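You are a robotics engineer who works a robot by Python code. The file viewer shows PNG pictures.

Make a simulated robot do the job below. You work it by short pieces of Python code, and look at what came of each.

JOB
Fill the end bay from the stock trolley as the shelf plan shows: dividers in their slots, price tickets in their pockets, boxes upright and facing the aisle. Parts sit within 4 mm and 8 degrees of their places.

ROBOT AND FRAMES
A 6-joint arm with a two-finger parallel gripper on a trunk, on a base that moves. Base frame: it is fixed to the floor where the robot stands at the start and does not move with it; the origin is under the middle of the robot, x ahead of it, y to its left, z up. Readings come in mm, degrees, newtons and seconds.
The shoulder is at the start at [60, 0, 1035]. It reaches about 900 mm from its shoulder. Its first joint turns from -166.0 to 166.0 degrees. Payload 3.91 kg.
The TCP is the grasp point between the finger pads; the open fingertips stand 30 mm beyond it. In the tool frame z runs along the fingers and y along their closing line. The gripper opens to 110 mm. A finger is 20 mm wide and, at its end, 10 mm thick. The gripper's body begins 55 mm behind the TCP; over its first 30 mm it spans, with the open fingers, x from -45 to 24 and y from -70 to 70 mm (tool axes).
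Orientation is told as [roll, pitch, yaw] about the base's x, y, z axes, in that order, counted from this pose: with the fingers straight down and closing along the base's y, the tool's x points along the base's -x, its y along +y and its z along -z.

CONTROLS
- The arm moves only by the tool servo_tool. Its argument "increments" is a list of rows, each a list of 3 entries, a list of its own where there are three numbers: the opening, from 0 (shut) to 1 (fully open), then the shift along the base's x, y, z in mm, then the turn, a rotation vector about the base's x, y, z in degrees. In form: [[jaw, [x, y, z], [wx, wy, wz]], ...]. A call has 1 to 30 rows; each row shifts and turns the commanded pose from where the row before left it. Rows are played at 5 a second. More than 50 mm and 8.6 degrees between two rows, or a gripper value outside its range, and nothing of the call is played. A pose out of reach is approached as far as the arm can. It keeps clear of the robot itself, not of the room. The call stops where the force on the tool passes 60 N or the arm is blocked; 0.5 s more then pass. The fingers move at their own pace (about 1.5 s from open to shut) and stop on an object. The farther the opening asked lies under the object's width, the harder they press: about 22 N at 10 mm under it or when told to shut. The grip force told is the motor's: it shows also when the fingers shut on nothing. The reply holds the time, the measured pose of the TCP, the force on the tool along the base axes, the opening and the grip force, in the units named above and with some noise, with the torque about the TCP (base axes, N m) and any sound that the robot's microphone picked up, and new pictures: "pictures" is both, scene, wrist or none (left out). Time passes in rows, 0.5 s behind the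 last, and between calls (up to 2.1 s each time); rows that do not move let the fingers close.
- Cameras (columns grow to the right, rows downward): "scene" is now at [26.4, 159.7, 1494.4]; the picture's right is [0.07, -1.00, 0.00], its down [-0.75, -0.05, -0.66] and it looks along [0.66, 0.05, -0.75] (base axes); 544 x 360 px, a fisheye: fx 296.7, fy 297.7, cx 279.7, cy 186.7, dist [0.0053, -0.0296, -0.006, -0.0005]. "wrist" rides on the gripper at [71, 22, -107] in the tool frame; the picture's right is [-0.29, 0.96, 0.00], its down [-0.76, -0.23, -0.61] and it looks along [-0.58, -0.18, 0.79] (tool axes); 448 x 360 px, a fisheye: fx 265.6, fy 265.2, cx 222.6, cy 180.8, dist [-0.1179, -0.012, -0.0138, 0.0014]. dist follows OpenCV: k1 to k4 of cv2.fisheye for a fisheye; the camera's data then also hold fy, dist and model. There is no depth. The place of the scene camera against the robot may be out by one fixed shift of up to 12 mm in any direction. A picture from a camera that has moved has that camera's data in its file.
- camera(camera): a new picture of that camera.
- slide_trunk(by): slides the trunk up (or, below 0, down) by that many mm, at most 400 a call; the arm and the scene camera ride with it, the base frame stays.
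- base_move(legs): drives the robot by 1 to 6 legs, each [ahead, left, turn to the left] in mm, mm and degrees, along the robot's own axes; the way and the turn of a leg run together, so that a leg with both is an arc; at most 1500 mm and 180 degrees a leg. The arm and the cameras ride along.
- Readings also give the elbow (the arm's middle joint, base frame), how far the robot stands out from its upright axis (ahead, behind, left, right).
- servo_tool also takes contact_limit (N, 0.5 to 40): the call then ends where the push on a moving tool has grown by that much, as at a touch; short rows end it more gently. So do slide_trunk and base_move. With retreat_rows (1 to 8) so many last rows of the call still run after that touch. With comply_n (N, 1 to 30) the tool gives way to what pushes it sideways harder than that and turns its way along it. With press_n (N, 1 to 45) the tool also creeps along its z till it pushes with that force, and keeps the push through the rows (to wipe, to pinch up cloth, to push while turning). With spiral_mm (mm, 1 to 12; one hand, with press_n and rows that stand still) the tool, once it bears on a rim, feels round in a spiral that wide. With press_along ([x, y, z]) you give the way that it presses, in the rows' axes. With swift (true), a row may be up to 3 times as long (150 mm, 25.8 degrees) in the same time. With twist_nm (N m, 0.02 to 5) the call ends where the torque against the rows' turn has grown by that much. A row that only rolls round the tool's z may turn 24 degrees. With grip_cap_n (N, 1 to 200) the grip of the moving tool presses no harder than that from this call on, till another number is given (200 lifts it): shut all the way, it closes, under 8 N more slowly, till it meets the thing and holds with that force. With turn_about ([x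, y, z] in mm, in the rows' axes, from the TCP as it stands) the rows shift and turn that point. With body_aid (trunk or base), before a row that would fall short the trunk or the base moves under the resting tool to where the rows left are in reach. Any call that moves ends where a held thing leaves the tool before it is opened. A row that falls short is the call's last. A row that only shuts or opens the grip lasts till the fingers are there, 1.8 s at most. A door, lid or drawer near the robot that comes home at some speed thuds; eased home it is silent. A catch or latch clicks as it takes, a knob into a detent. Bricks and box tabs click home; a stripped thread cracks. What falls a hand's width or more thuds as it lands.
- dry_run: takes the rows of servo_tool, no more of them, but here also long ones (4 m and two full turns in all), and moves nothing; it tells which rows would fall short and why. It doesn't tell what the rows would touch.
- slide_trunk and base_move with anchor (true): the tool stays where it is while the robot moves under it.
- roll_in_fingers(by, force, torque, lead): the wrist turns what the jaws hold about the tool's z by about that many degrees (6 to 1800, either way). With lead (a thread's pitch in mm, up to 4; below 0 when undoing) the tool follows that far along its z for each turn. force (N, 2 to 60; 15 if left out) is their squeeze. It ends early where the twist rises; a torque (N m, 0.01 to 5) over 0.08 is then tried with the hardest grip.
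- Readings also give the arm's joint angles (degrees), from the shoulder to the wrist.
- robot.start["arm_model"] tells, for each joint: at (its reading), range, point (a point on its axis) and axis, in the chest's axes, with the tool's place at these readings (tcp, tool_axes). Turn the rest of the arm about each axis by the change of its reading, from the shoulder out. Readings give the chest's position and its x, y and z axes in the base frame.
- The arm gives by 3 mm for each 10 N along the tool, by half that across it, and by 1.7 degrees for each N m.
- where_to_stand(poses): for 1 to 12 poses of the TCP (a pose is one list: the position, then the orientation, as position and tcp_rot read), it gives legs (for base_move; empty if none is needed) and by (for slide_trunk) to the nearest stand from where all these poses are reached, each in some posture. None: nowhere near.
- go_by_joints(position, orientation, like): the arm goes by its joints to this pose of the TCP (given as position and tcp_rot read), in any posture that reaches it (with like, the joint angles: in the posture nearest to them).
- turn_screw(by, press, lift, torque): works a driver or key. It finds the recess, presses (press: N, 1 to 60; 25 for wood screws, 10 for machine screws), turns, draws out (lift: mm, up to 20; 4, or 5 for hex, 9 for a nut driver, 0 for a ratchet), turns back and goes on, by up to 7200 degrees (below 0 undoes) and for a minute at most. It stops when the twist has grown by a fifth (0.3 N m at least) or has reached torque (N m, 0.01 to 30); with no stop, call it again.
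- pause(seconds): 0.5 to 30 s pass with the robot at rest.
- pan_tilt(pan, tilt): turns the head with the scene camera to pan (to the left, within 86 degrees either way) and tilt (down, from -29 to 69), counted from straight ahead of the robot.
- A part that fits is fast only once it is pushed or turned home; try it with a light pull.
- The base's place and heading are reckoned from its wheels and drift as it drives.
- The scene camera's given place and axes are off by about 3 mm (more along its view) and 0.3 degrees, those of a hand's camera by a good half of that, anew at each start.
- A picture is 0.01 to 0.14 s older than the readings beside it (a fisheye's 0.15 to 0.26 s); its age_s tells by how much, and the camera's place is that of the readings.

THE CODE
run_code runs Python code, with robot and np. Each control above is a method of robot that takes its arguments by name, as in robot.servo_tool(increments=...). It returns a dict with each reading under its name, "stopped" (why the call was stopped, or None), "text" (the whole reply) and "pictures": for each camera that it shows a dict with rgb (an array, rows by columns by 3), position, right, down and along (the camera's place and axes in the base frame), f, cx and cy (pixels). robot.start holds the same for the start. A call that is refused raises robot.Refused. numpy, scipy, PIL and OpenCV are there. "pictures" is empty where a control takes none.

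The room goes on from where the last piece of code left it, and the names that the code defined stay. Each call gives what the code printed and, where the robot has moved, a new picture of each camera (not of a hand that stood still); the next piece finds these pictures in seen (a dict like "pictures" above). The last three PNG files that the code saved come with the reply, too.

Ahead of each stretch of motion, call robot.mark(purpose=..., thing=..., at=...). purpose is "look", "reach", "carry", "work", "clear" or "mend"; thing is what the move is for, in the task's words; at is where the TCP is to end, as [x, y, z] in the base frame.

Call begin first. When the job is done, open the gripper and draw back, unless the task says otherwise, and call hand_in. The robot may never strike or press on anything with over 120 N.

Request:
begin()

```text
The code runs in /workdir/runs/start0.
clock: 0.0
position: [377.3, 42.1, 1219.9]
tcp_rot: [0.0, 0.1, 0.0]
contact_force: [0.1, -0.5, 0.0]
ft_torque: [-0.03, -0.01, 0.01]
grip_width: 109.9
gripper_force: 0.0
joint angles: [-7.5, 2.1, 0.0, 78.6, 0.0, 99.3, 7.5]
elbow: [42.7, -5.4, 1400.9]
trunk travel left (down, up): [-475.0, 115.0]
robot x, y, heading: [-0.6, -0.7, 0.1]
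stands out: [422.0, 296.0, 296.0, 296.0]
chest position: [-0.4, 0.5, 1034.9]
chest axes: [[1.0, 0.0, -0.0002], [0.0, 1.0, -0.0005], [0.0002, 0.0005, 1.0]]
head pan, tilt: [4.0, 48.5]
at 0 s; pictures: scene, wrist
```

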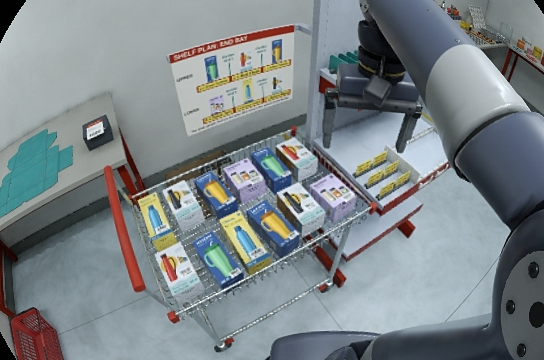

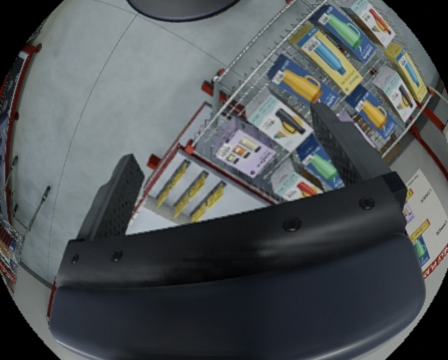

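```python
import numpy as np, cv2
from PIL import Image
print(robot.start.keys())
for k,v in robot.start.items():
    if k!='pictures': print(k, v)
for k,v in robot.start['pictures'].items():
    print(k, {a:(b if a!='rgb' else b.shape) for a,b in v.items()})
def save(p,name,s=3,box=None):
    im=p['rgb'] if isinstance(p,dict) else p
    if box is not None:
        im=im[box[1]:box[3],box[0]:box[2]]
    im=cv2.resize(np.ascontiguousarray(im),None,fx=s,fy=s,interpolation=cv2.INTER_CUBIC)
    Image.fromarray(im).save(name)
save(robot.start['pictures']['scene'],'a.png',3)
save(robot.start['pictures']['scene'],'b.png',8,(160,15,310,145))
save(robot.start['pictures']['wrist'],'c.png',3)
```

```text
dict_keys(['stopped', 'text', 'clock', 'position', 'tcp_rot', 'contact_force', 'ft_torque', 'grip_width', 'gripper_force', 'joint angles', 'elbow', 'trunk travel left (down, up)', 'robot x, y, heading', 'stands out', 'chest position', 'chest axes', 'head pan, tilt', 'pictures', 'arm_model'])
stopped None
text clock: 0.0
position: [377.3, 42.1, 1219.9]
tcp_rot: [0.0, 0.1, 0.0]
contact_force: [0.1, -0.5, 0.0]
ft_torque: [-0.03, -0.01, 0.01]
grip_width: 109.9
gripper_force: 0.0
joint angles: [-7.5, 2.1, 0.0, 78.6, 0.0, 99.3, 7.5]
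elbow: [42.7, -5.4, 1400.9]
trunk travel left (down, up): [-475.0, 115.0]
robot x, y, heading: [-0.6, -0.7, 0.1]
stands out: [422.0, 296.0, 296.0, 296.0]
chest position: [-0.4, 0.5, 1034.9]
chest axes: [[1.0, 0.0, -0.0002], [0.0, 1.0, -0.0005], [0.0002, 0.0005, 1.0]]
head pan, tilt: [4.0, 48.5]
clock 0.0
position [377.3, 42.1, 1219.9]
tcp_rot [0.0, 0.1, 0.0]
contact_force [0.1, -0.5, 0.0]
ft_torque [-0.03, -0.01, 0.01]
grip_width 109.9
gripper_force 0.0
joint angles [-7.5, 2.1, 0.0, 78.6, 0.0, 99.3, 7.5]
elbow [42.7, -5.4, 1400.9]
trunk travel left (down, up) [-475.0, 115.0]
robot x, y, heading [-0.6, -0.7, 0.1]
stands out [422.0, 296.0, 296.0, 296.0]
chest position [-0.4, 0.5, 1034.9]
chest axes [[1.0, 0.0, -0.0002], [0.0, 1.0, -0.0005], [0.0002, 0.0005, 1.0]]
head pan, tilt [4.0, 48.5]
arm_model {'at': [-7.53, 2.05, 0.0, 78.61, 0.0, 99.34, 7.53], 'range': [[-164.0, 164.0], [-84.0, 118.0], [0.0, 0.0], [2.0, 152.0], [-164.0, 164.0], [-115.0, 115.0], [-172.0, 172.0]], 'point': [[59.8, -0.4, -165.5], [59.8, -0.5, 0.2], [63.7, -0.1, 109.3], [43.0, -2.9, 365.0], [153.0, 11.6, 352.9], [376.5, 41.1, 390.0], [376.5, 41.2, 320.0]], 'axis': [[0.0002, 0.0005, -1.0], [-0.1311, 0.9914, 0.0005], [0.0, 0.0, 0.0], [-0.1311, 0.9914, 0.0005], [0.9782, 0.1293, 0.1624], [-0.1311, 0.9914, 0.0005], [0.0001, 0.0005, -1.0]], 'slides': [False, False, False, False, False, False, False], 'tcp': [376.5, 41.2, 185.0], 'tool_axes': [[-1.0, 0.0, -0.0001], [0.0, 1.0, 0.0005], [0.0001, 0.0005, -1.0]]}
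scene {'position': array([  26.4,  159.7, 1494.4]), 'right': array([ 7.010e-02, -9.975e-01,  5.000e-04]), 'down': array([-0.7467, -0.0528, -0.6631]), 'along': array([ 0.6615,  0.0461, -0.7486]), 'f': 296.7, 'cx': 279.7, 'cy': 186.7, 'fy': 297.7, 'dist': array([ 0.0053, -0.0296, -0.006 , -0.0005]), 'model': 'fisheye', 'age_s': 0.173, 'rgb': (360, 544, 3)}
wrist {'position': array([ 305.6,   63.8, 1326.7]), 'right': array([2.900e-01, 9.571e-01, 2.000e-04]), 'down': array([ 0.7602, -0.2305,  0.6074]), 'along': array([ 0.5813, -0.176 , -0.7944]), 'f': 265.6, 'cx': 222.6, 'cy': 180.8, 'fy': 265.2, 'dist': array([-0.1179, -0.012 , -0.0138,  0.0014]), 'model': 'fisheye', 'age_s': 0.17, 'rgb': (360, 448, 3)}
at 0 s; pictures: a.png, b.png, c.png
```

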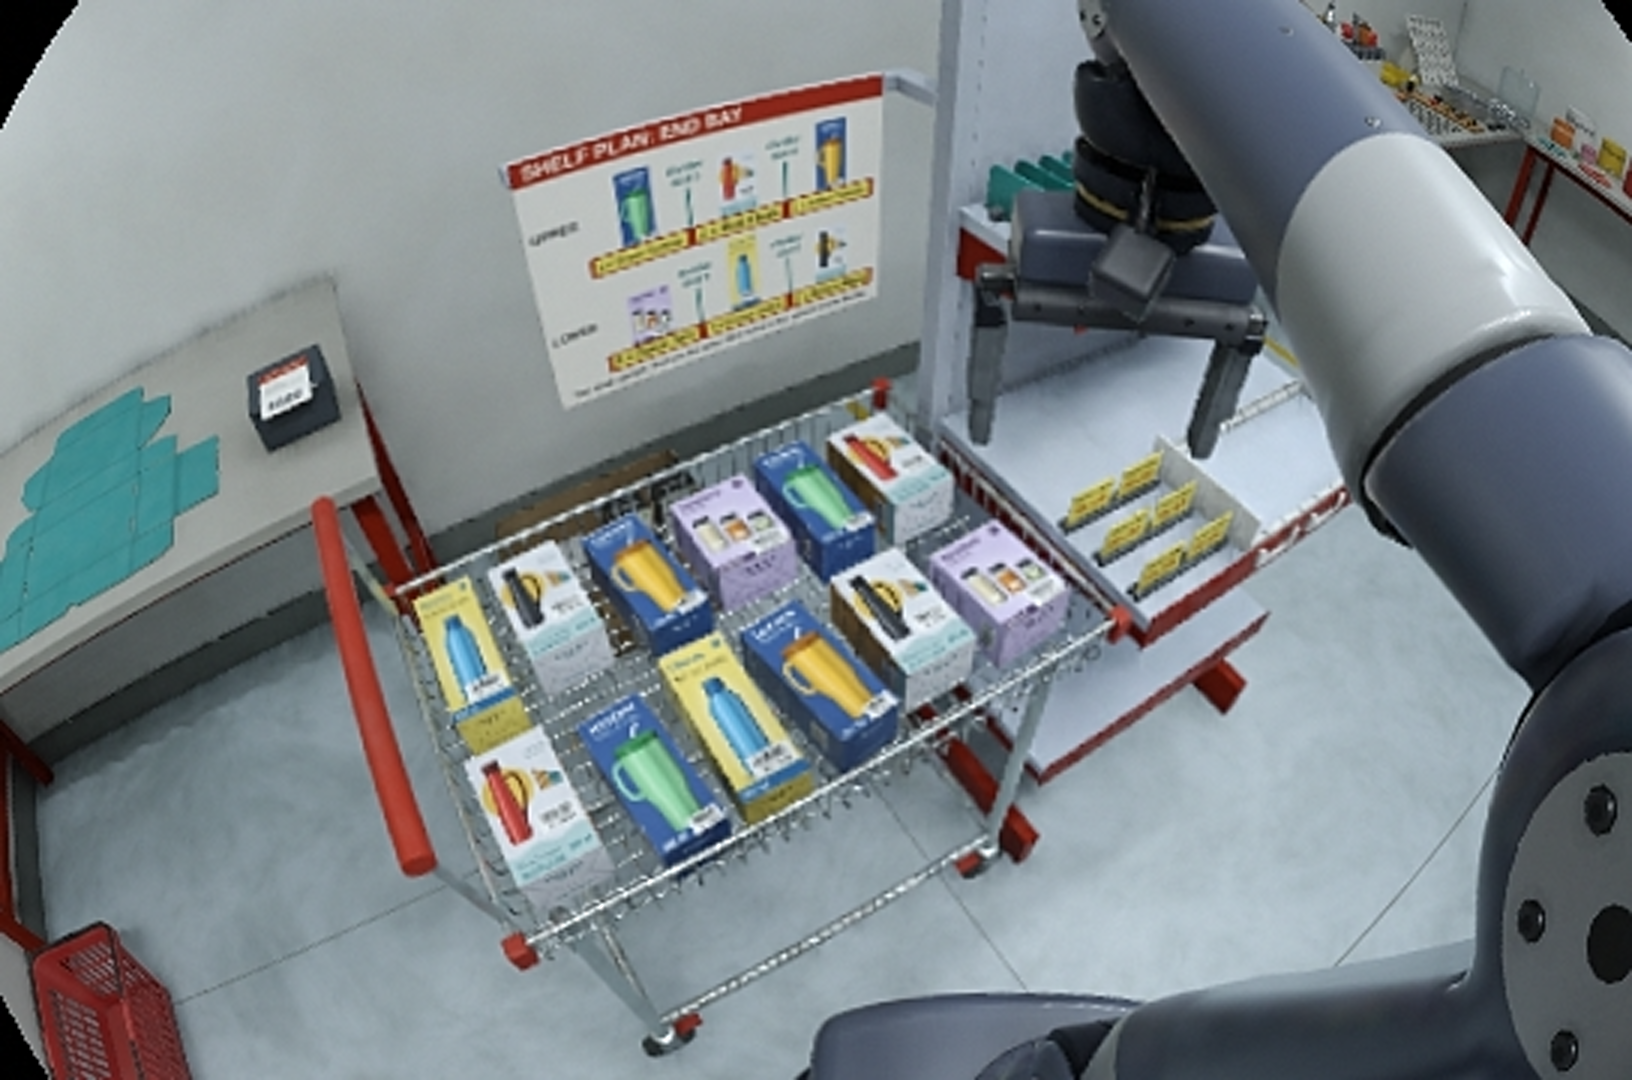

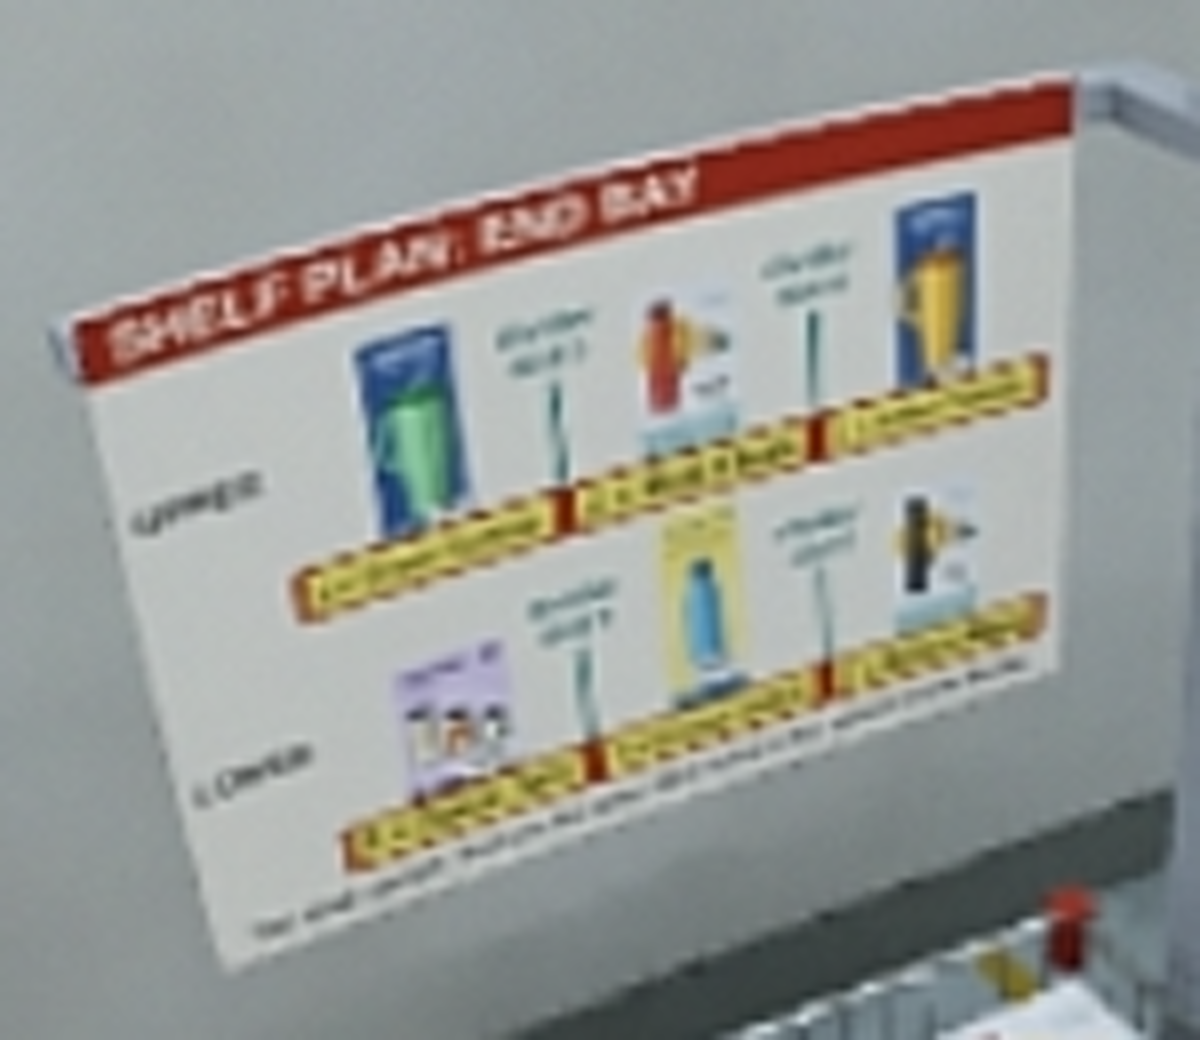

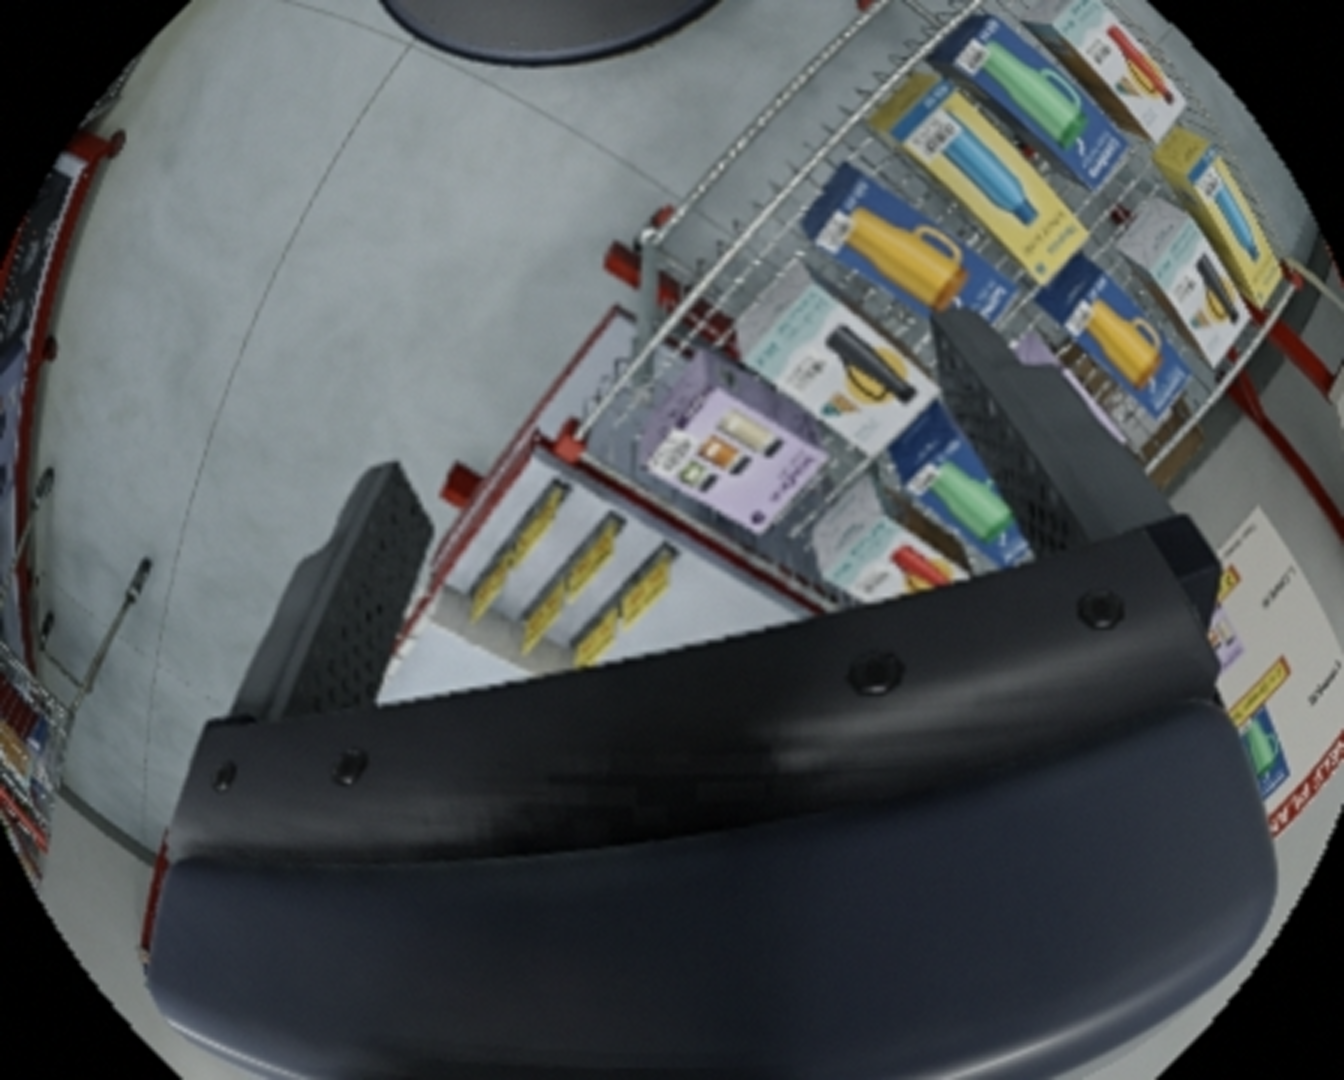

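```python
from scipy.spatial.transform import Rotation as Rot
from scipy.optimize import least_squares
def camR(p): return np.stack([p['right'],p['down'],p['along']],1)  # cam->base
def proj(p,P):
    P=np.asarray(P,float); sh=P.shape[:-1]
    q=(P.reshape(-1,3)-p['position'])@camR(p)
    r=np.hypot(q[:,0],q[:,1]); th=np.arctan2(r,q[:,2]); k=p['dist']
    td=th*(1+k[0]*th**2+k[1]*th**4+k[2]*th**6+k[3]*th**8)
    s=td/np.maximum(r,1e-9)
    uv=np.stack([p['cx']+p['f']*q[:,0]*s,p['cy']+p['fy']*q[:,1]*s],1)
    uv[th>1.25]=-1e4
    return uv.reshape(sh+(2,))
def ray(p,uv):
    uv=np.asarray(uv,float); sh=uv.shape[:-1]; uv=uv.reshape(-1,2)
    x=(uv[:,0]-p['cx'])/p['f']; y=(uv[:,1]-p['cy'])/p['fy']; td=np.hypot(x,y); k=p['dist']; th=td.copy()
    for _ in range(30):
        f=th*(1+k[0]*th**2+k[1]*th**4+k[2]*th**6+k[3]*th**8)-td
        d=1+3*k[0]*th**2+5*k[1]*th**4+7*k[2]*th**6+9*k[3]*th**8
        th=th-f/d
    s=np.sin(th)/np.maximum(td,1e-9)
    q=np.stack([x*s,y*s,np.cos(th)],1)
    return (q@camR(p).T).reshape(sh+(3,))
def onplane(p,uv,P0,n):
    d=ray(p,uv); n=np.asarray(n,float); t=((np.asarray(P0,float)-p['position'])@n)/(d@n)
    return p['position']+d*t[...,None] if d.ndim>1 else p['position']+d*t
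def onz(p,uv,z): return onplane(p,uv,[0,0,z],[0,0,1])
def tri(obs):
    A=np.zeros((3,3));b=np.zeros(3)
    for p,uv in obs:
        d=ray(p,uv);M=np.eye(3)-np.outer(d,d);A+=M;b+=M@p['position']
    X=np.linalg.solve(A,b)
    return X,[np.round(proj(p,X)-np.array(uv),1) for p,uv in obs]
def avg(cam,n=6):
    ps=[robot.camera(camera=cam)['pictures'][cam] for _ in range(n)]
    p=dict(ps[-1]); p['rgb']=np.mean([q['rgb'].astype(float) for q in ps],0).round().astype(np.uint8)
    for k in ['position','right','down','along']: p[k]=np.mean([q[k] for q in ps],0)
    return p
def rect(p,O,U,V,w,h,res=1.0):
    # O top-left, U right, V down
    us=np.arange(0,w,res);vs=np.arange(0,h,res)
    P=np.asarray(O,float)+us[None,:,None]*np.asarray(U,float)+vs[:,None,None]*np.asarray(V,float)
    uv=proj(p,P).astype(np.float32)
    return cv2.remap(p['rgb'],uv[...,0],uv[...,1],cv2.INTER_CUBIC)
def zoom(p,name,box,s=8,step=10,pts=None,lines=None):
    im=np.ascontiguousarray(p['rgb'][box[1]:box[3],box[0]:box[2]])
    im=cv2.resize(im,None,fx=s,fy=s,interpolation=cv2.INTER_CUBIC)
    f=lambda u,v:(int(round((u-box[0]+.5)*s-.5)),int(round((v-box[1]+.5)*s-.5)))
    for u in range((box[0]+step-1)//step*step,box[2],step):
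        x=f(u,0)[0]; cv2.line(im,(x,0),(x,8),(255,255,0),1); cv2.putText(im,str(u),(x-12,22),0,0.42,(255,0,255),1)
    for v in range((box[1]+step-1)//step*step,box[3],step):
        y=f(0,v)[1]; cv2.line(im,(0,y),(8,y),(255,255,0),1); cv2.putText(im,str(v),(10,y+4),0,0.42,(255,0,255),1)
    if pts is not None:
        for P in pts:
            u,v=proj(p,P); cv2.circle(im,f(u,v),3,(255,0,255),1)
    if lines is not None:
        for A,B in lines:
            L=proj(p,np.linspace(A,B,12))
            if (L<-1e3).any(): continue
            for a,b in zip(L[:-1],L[1:]): cv2.line(im,f(*a),f(*b),(0,255,0),1)
    Image.fromarray(im).save(name)
S0=avg('scene'); W0=avg('wrist')
print(robot.camera(camera='scene')['text'])
zoom(S0,'b.png',(160,15,310,145),8)
robot.mark(purpose='look',thing='end bay',at=[377,42,1220])
r=robot.pan_tilt(pan=-35,tilt=35); print(r['text'])
S1=avg('scene'); save(S1,'a.png',3)
```

```text
taken
clock: 1.4
position: [377.3, 41.7, 1219.6]
tcp_rot: [-0.1, 0.1, 0.0]
contact_force: [0.9, 0.0, 0.0]
ft_torque: [0.0, 0.01, 0.01]
grip_width: 109.9
gripper_force: 0.2
joint angles: [-7.5, 2.1, 0.0, 78.7, 0.0, 99.3, 7.5]
elbow: [42.7, -5.4, 1400.9]
trunk travel left (down, up): [-475.0, 115.0]
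robot x, y, heading: [-0.6, -0.7, 0.1]
stands out: [422.0, 296.0, 296.0, 296.0]
chest position: [-0.4, 0.5, 1034.9]
chest axes: [[1.0, 0.0, -0.0002], [0.0, 1.0, -0.0005], [0.0002, 0.0005, 1.0]]
head pan, tilt: [-35.0, 34.9]
at 1 s; pictures: scene, wrist, b.png, a.png
```

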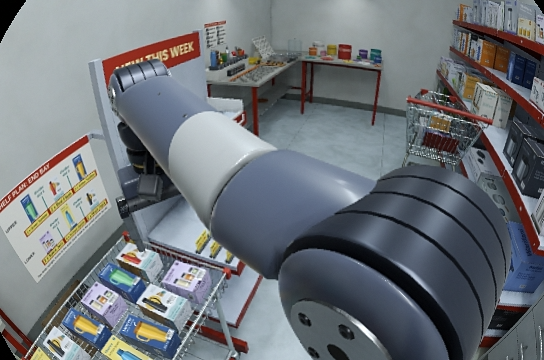

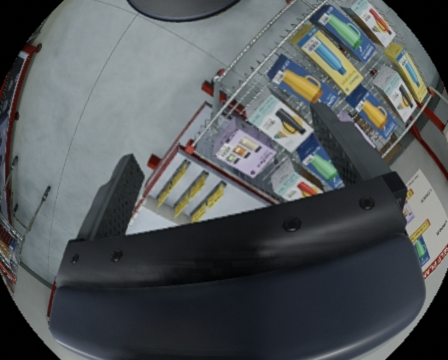

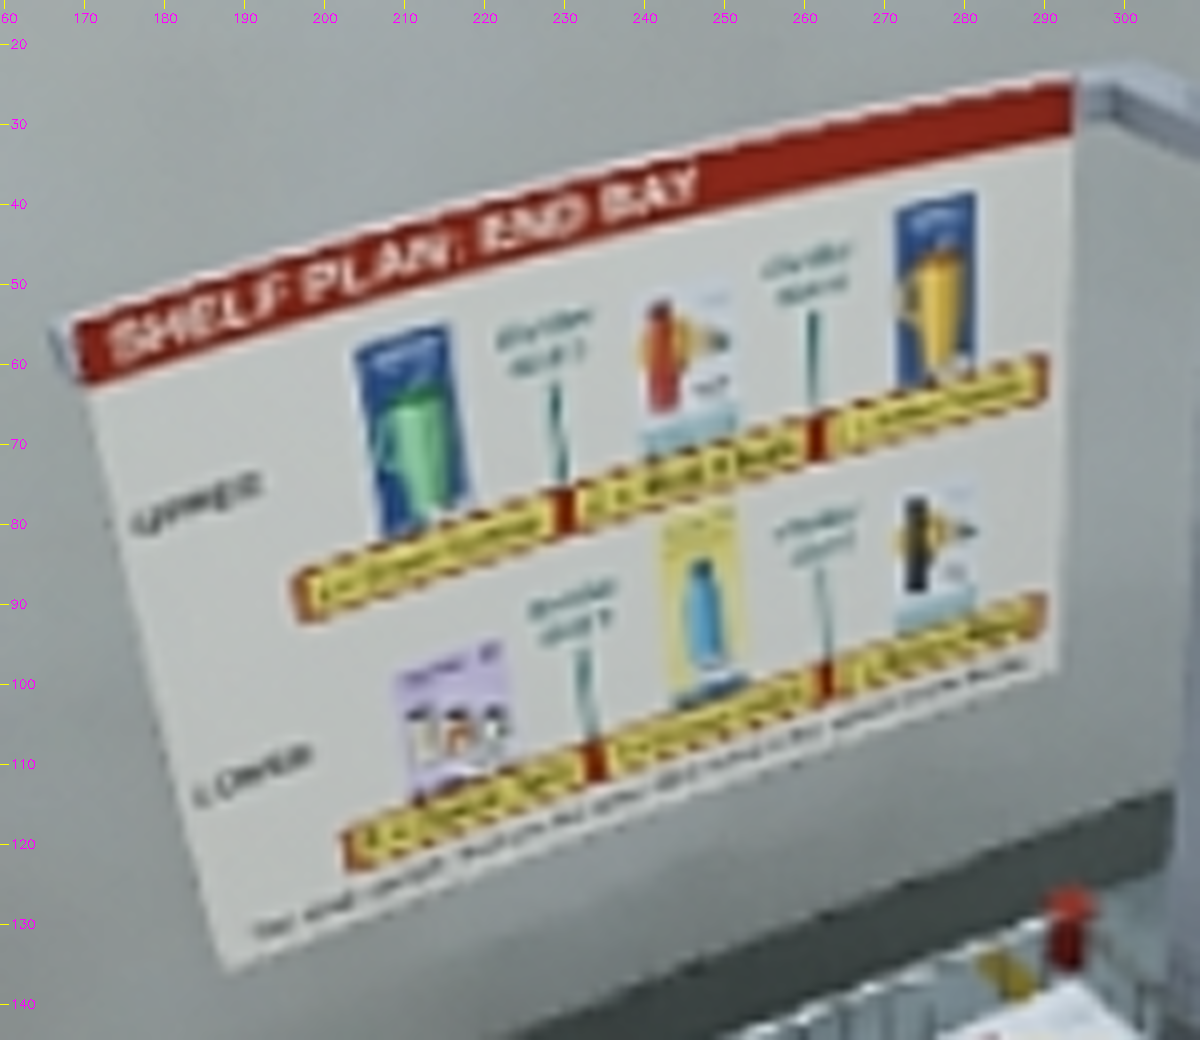

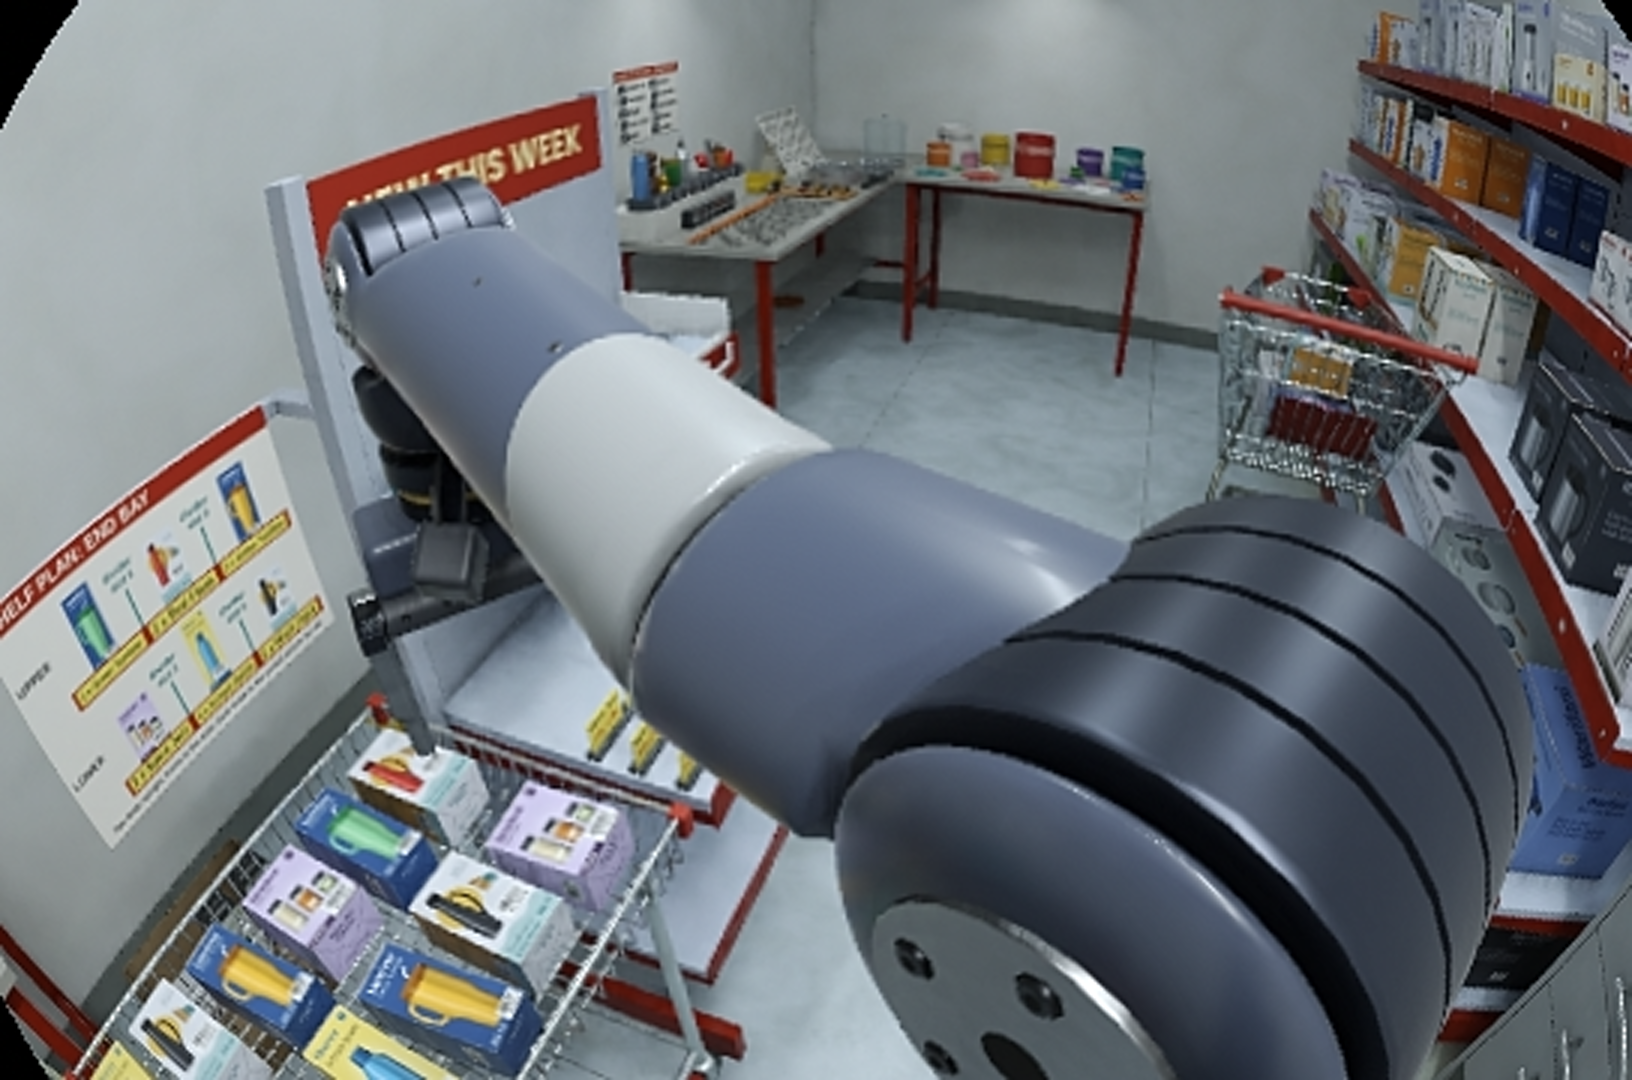

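```python
print(S1['position'],S1['along'])
zoom(S0,'a.png',(270,100,460,280),7)
zoom(W0,'b.png',(120,40,340,240),6)
zoom(S0,'c.png',(90,110,310,360),5)
print(tri([(S0,(373,207)),(W0,(190,148))]))
```

```text
[  20.5   97.4 1516.3] [ 0.6717 -0.4705 -0.5723]
(array([580.92024597, -93.64207558, 795.45292641]), [array([1.6, 0.2]), array([ 2.1, -0.3])])
at 1 s; pictures: a.png, b.png, c.png
```

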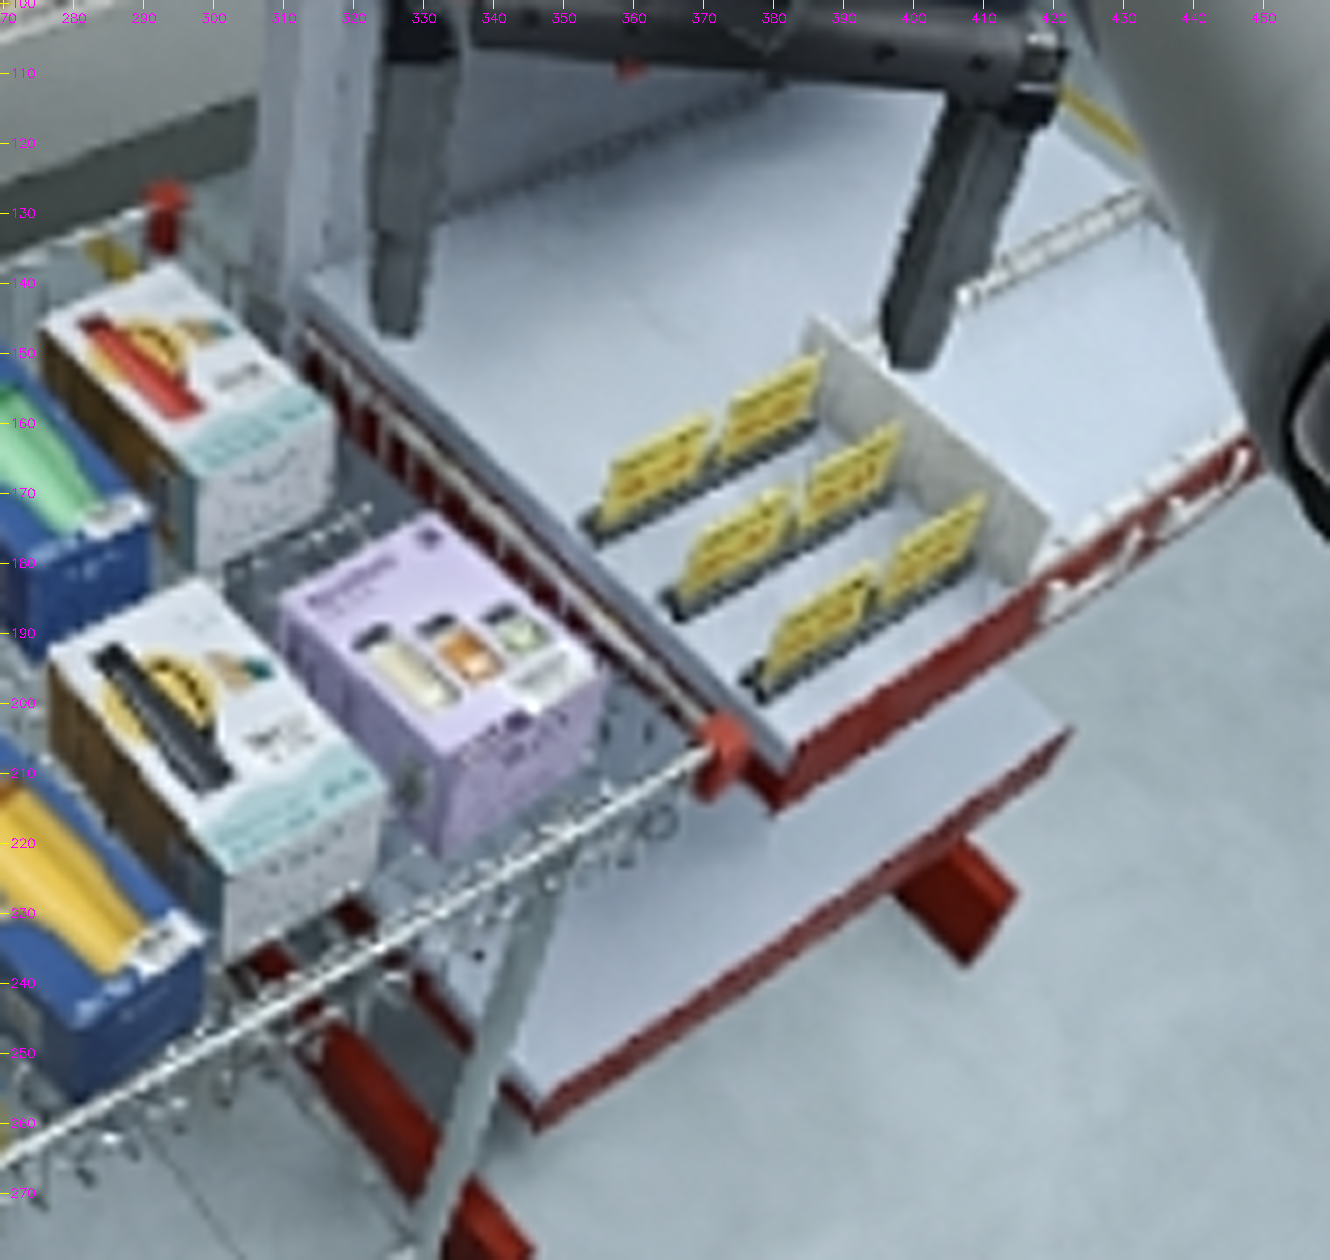

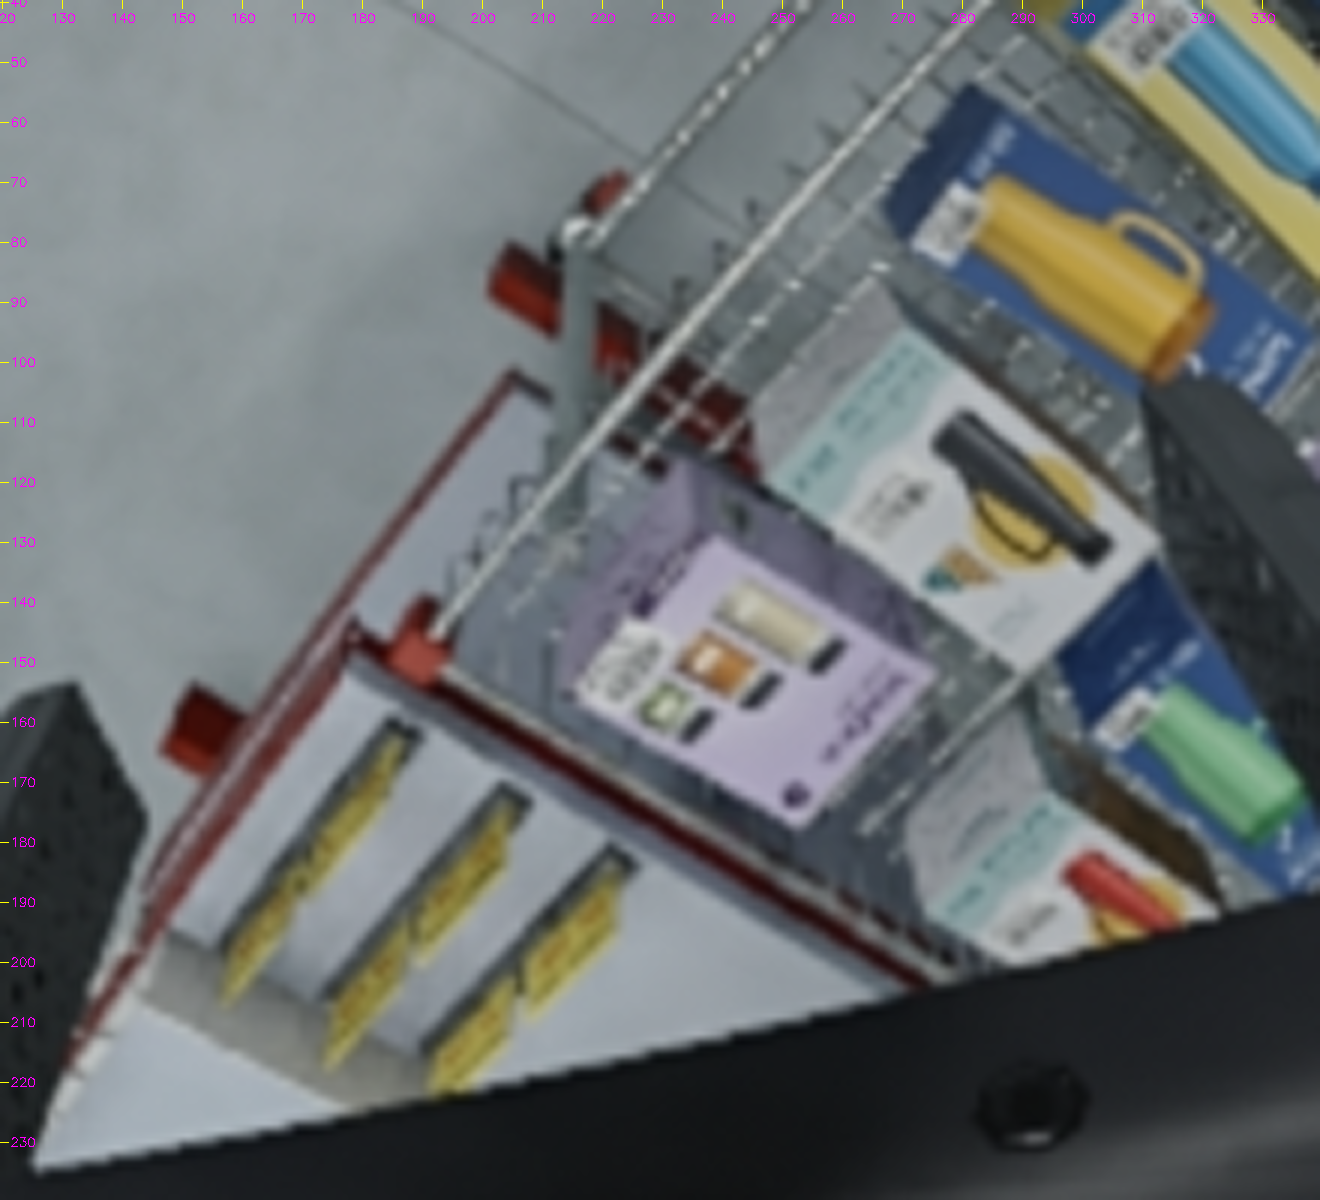

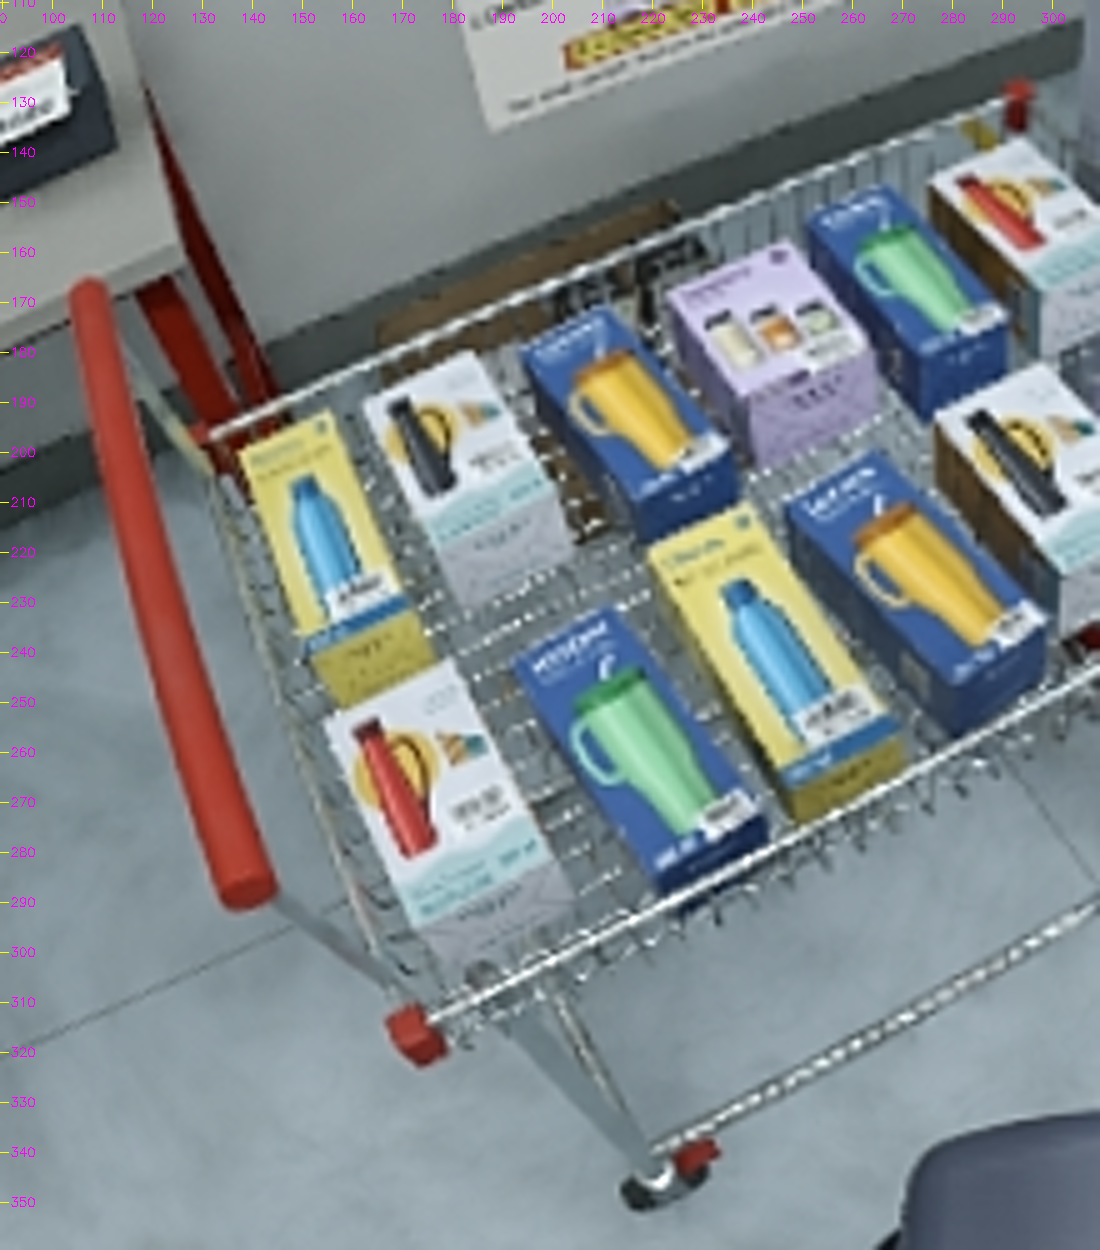

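```python
np.set_printoptions(precision=1,suppress=True,linewidth=160)
M={'capFR':((373,205),(189.5,149.5)),
'pTL':((309.5,184.5),(275.5,151)),'pTR':((331,172.5),(253,178)),'pBR':((356,195),(215,156)),'pBL':((333,207.5),(238.5,128.5)),
'kTL':((276.5,192.5),(312.5,129.5)),'kTR':((297.5,182),(289,152)),'kBR':((324.5,211),(247.5,120.5)),'kBL':((301,224),(270.5,94)),
'shelfFL':((382.5,207),(177,151)),'baseFL':((346,257),(205,103)),'strip1':((376,197),(186,159.5)),'strip3':((353,175),(222.5,181))}
for k,(a,b) in M.items(): print(k,tri([(S0,a),(W0,b)]))
for uv in [(373,205),(172,313),(293,127),(130,195)]: print(onz(S0,uv,800))
for uv in [(382.5,207),(447,162),(313,142)]: print(onz(S0,uv,750))
```

```text
capFR (array([575.8, -90. , 811.7]), [array([1.9, 0.2]), array([ 2.6, -0.5])])
pTL (array([651. , 100.7, 797.2]), [array([2.6, 1.9]), array([4. , 1.4])])
pTR (array([714.9,  29.3, 793.4]), [array([2.3, 1.4]), array([3.4, 0.9])])
pBR (array([611.5, -40.4, 810.6]), [array([1.9, 0.6]), array([ 2.8, -0. ])])
pBL (array([565.3,  30.6, 800.1]), [array([2.6, 1.1]), array([3.8, 0.4])])
kTL (array([632.3, 205.4, 770.4]), [array([2.1, 2.2]), array([3.3, 1.9])])
kTR (array([684.4, 137.3, 767. ]), [array([2.8, 2.3]), array([4.3, 1.8])])
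kBR (array([555.4,  55.1, 793. ]), [array([2.8, 1.3]), array([4.1, 0.6])])
kBL (array([512.4, 122.2, 779.3]), [array([3.2, 1.8]), array([4.7, 1.1])])
shelfFL (array([ 569.8, -119.1,  812.3]), [array([1.8, 0. ]), array([ 2.4, -0.6])])
baseFL (array([618.2, -88. , 401.2]), [array([2.4, 0.5]), array([ 2.8, -0.2])])
strip1 (array([576.9, -92.3, 849.1]), [array([2.7, 0. ]), array([ 3.6, -0.9])])
strip3 (array([659.6, -32.7, 847.3]), [array([3.2, 0.8]), array([ 4.6, -0.1])])
[585.7 -88.  800. ]
[207.8 438.2 800. ]
[950.3 172.7 800. ]
[568.  697.7 800. ]
[ 619.3 -138.1  750. ]
[ 867.9 -472.4  750. ]
[926.   91.7 750. ]
at 1 s; pictures: none, as the robot has not moved
```

```python
h=np.radians(35.7); N0=np.array([np.cos(h),np.sin(h),0]); U0=np.array([np.sin(h),-np.cos(h),0])
def un(P): return np.array([P@U0,P@N0,P[2]])
X,e=tri([(S0,(187.5,136)),(W0,(419.3,169)),(S1,(38,283))]); print(un(X),e)
for uv in [(168,54),(294,24.5),(292,98),(187.5,136)]: print(un(onplane(S0,uv,X,N0)))
print('floor')
for uv in [(490,345),(440,215),(405,205),(260,150),(247,350)]: print(uv,un(onz(S1,uv,0)))
for uv in [(221,350),(323,290),(341,287),(408,237)]: print(uv,un(onz(S0,uv,0)))
print('upper shelf corner', [un(onplane(S0,(320,70),U0*473,U0)), un(onplane(S0,(320,92),U0*473,U0))])
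print('handle',un(onplane(S0,(139,287),N0*424,N0)))
```

```text
[ 23.5 911.1 892.3] [array([1.7, 1.8]), array([0.8, 2.4]), array([-0.9,  1. ])]
[  17.6  911.1 1197.7]
[ 431.9  911.1 1196. ]
[431.9 911.1 905.9]
[ 19.5 911.1 901.6]
floor
(490, 345) [ 818.7 -979.9    0. ]
(440, 215) [2040.9 -658.5   -0. ]
(405, 205) [2083.3 -329.2    0. ]
(260, 150) [2571.7 1225.5    0. ]
(247, 350) [497.6 454.9   0. ]
(221, 350) [-225.8  482.2    0. ]
(323, 290) [392.6 494.2   0. ]
(341, 287) [484.6 453.2   0. ]
(408, 237) [1044.4  463.4    0. ]
upper shelf corner [array([ 473. ,  811.8, 1057.2]), array([473. , 801.7, 976.1])]
handle [-247.   424.   980.3]
at 1 s; pictures: none, as the robot has not moved
```

```python
import pickle
from scipy.spatial.transform import Slerp
R0=np.diag([-1.,1,-1])
def Rz(a): return Rot.from_euler('z',a,degrees=True).as_matrix()
def Ry(a): return Rot.from_euler('y',a,degrees=True).as_matrix()
def Rx(a): return Rot.from_euler('x',a,degrees=True).as_matrix()
def rpy2R(e): return Rot.from_euler('xyz',e,degrees=True).as_matrix()@R0
def R2rpy(R): return Rot.from_matrix(R@R0.T).as_euler('xyz',degrees=True)
# bay frame B: X into the bay, Y left.  odo = Rz(h) B + t
FR={'h':35.7,'t':np.zeros(3)}
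def B2O(P): return np.asarray(P,float)@Rz(FR['h']).T+FR['t']
def O2B(P): return (np.asarray(P,float)-FR['t'])@Rz(FR['h'])
def camB(p):
    q=dict(p); q['position']=O2B(p['position'])
    for k in ['right','down','along']: q[k]=Rz(FR['h']).T@p[k]
    return q
def state(n=3):
    rs=[robot.camera(camera='wrist') if False else None for _ in range(0)]
    return LAST
print(robot.camera(camera='wrist').keys())
LAST=r
def drive(XB,YB,hB,**kw):
    global LAST
    x,y,hd=LAST['robot x, y, heading']
    T=B2O([XB,YB,0]); dth=(hB+FR['h']-hd+180)%360-180
    d=Rz(hd).T@(T-np.array([x,y,0])); th=np.radians(dth)
    if abs(th)>1e-4:
        V=np.array([[np.sin(th)/th,-(1-np.cos(th))/th],[(1-np.cos(th))/th,np.sin(th)/th]])
        a=np.linalg.solve(V,d[:2])
    else: a=d[:2]
    print('leg',a,dth)
    LAST=robot.base_move(legs=[[float(a[0]),float(a[1]),float(dth)]],**kw)
    return LAST
robot.mark(purpose='look',thing='shelf plan',at=[float(v) for v in B2O([417,-190,1220])])
r=drive(40,-230,0); print(r['text'])
r=robot.pan_tilt(pan=0,tilt=42); LAST=r
S2=avg('scene'); W2=avg('wrist'); save(S2,'a.png',3); save(W2,'b.png',3)
```

```text
dict_keys(['stopped', 'text', 'taken', 'pictures'])
leg [ 111.  -209.6] 35.599999999999994
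clock: 3.6
position: [449.0, 94.9, 1220.5]
tcp_rot: [-0.2, 0.0, 35.7]
contact_force: [-0.3, -0.3, -0.6]
ft_torque: [0.0, 0.05, -0.02]
grip_width: 109.9
gripper_force: 0.0
joint angles: [-7.5, 2.1, 0.0, 78.6, 0.0, 99.3, 7.5]
elbow: [203.8, -138.5, 1396.8]
trunk travel left (down, up): [-475.0, 115.0]
robot x, y, heading: [168.6, -161.0, 35.7]
stands out: [422.0, 296.0, 296.0, 296.0]
chest position: [168.4, -159.9, 1034.6]
chest axes: [[0.8119, 0.5838, 0.0], [-0.5838, 0.8119, -0.0008], [-0.0004, 0.0006, 1.0]]
head pan, tilt: [-35.0, 34.9]
at 5 s; pictures: scene, wrist, a.png, b.png
```

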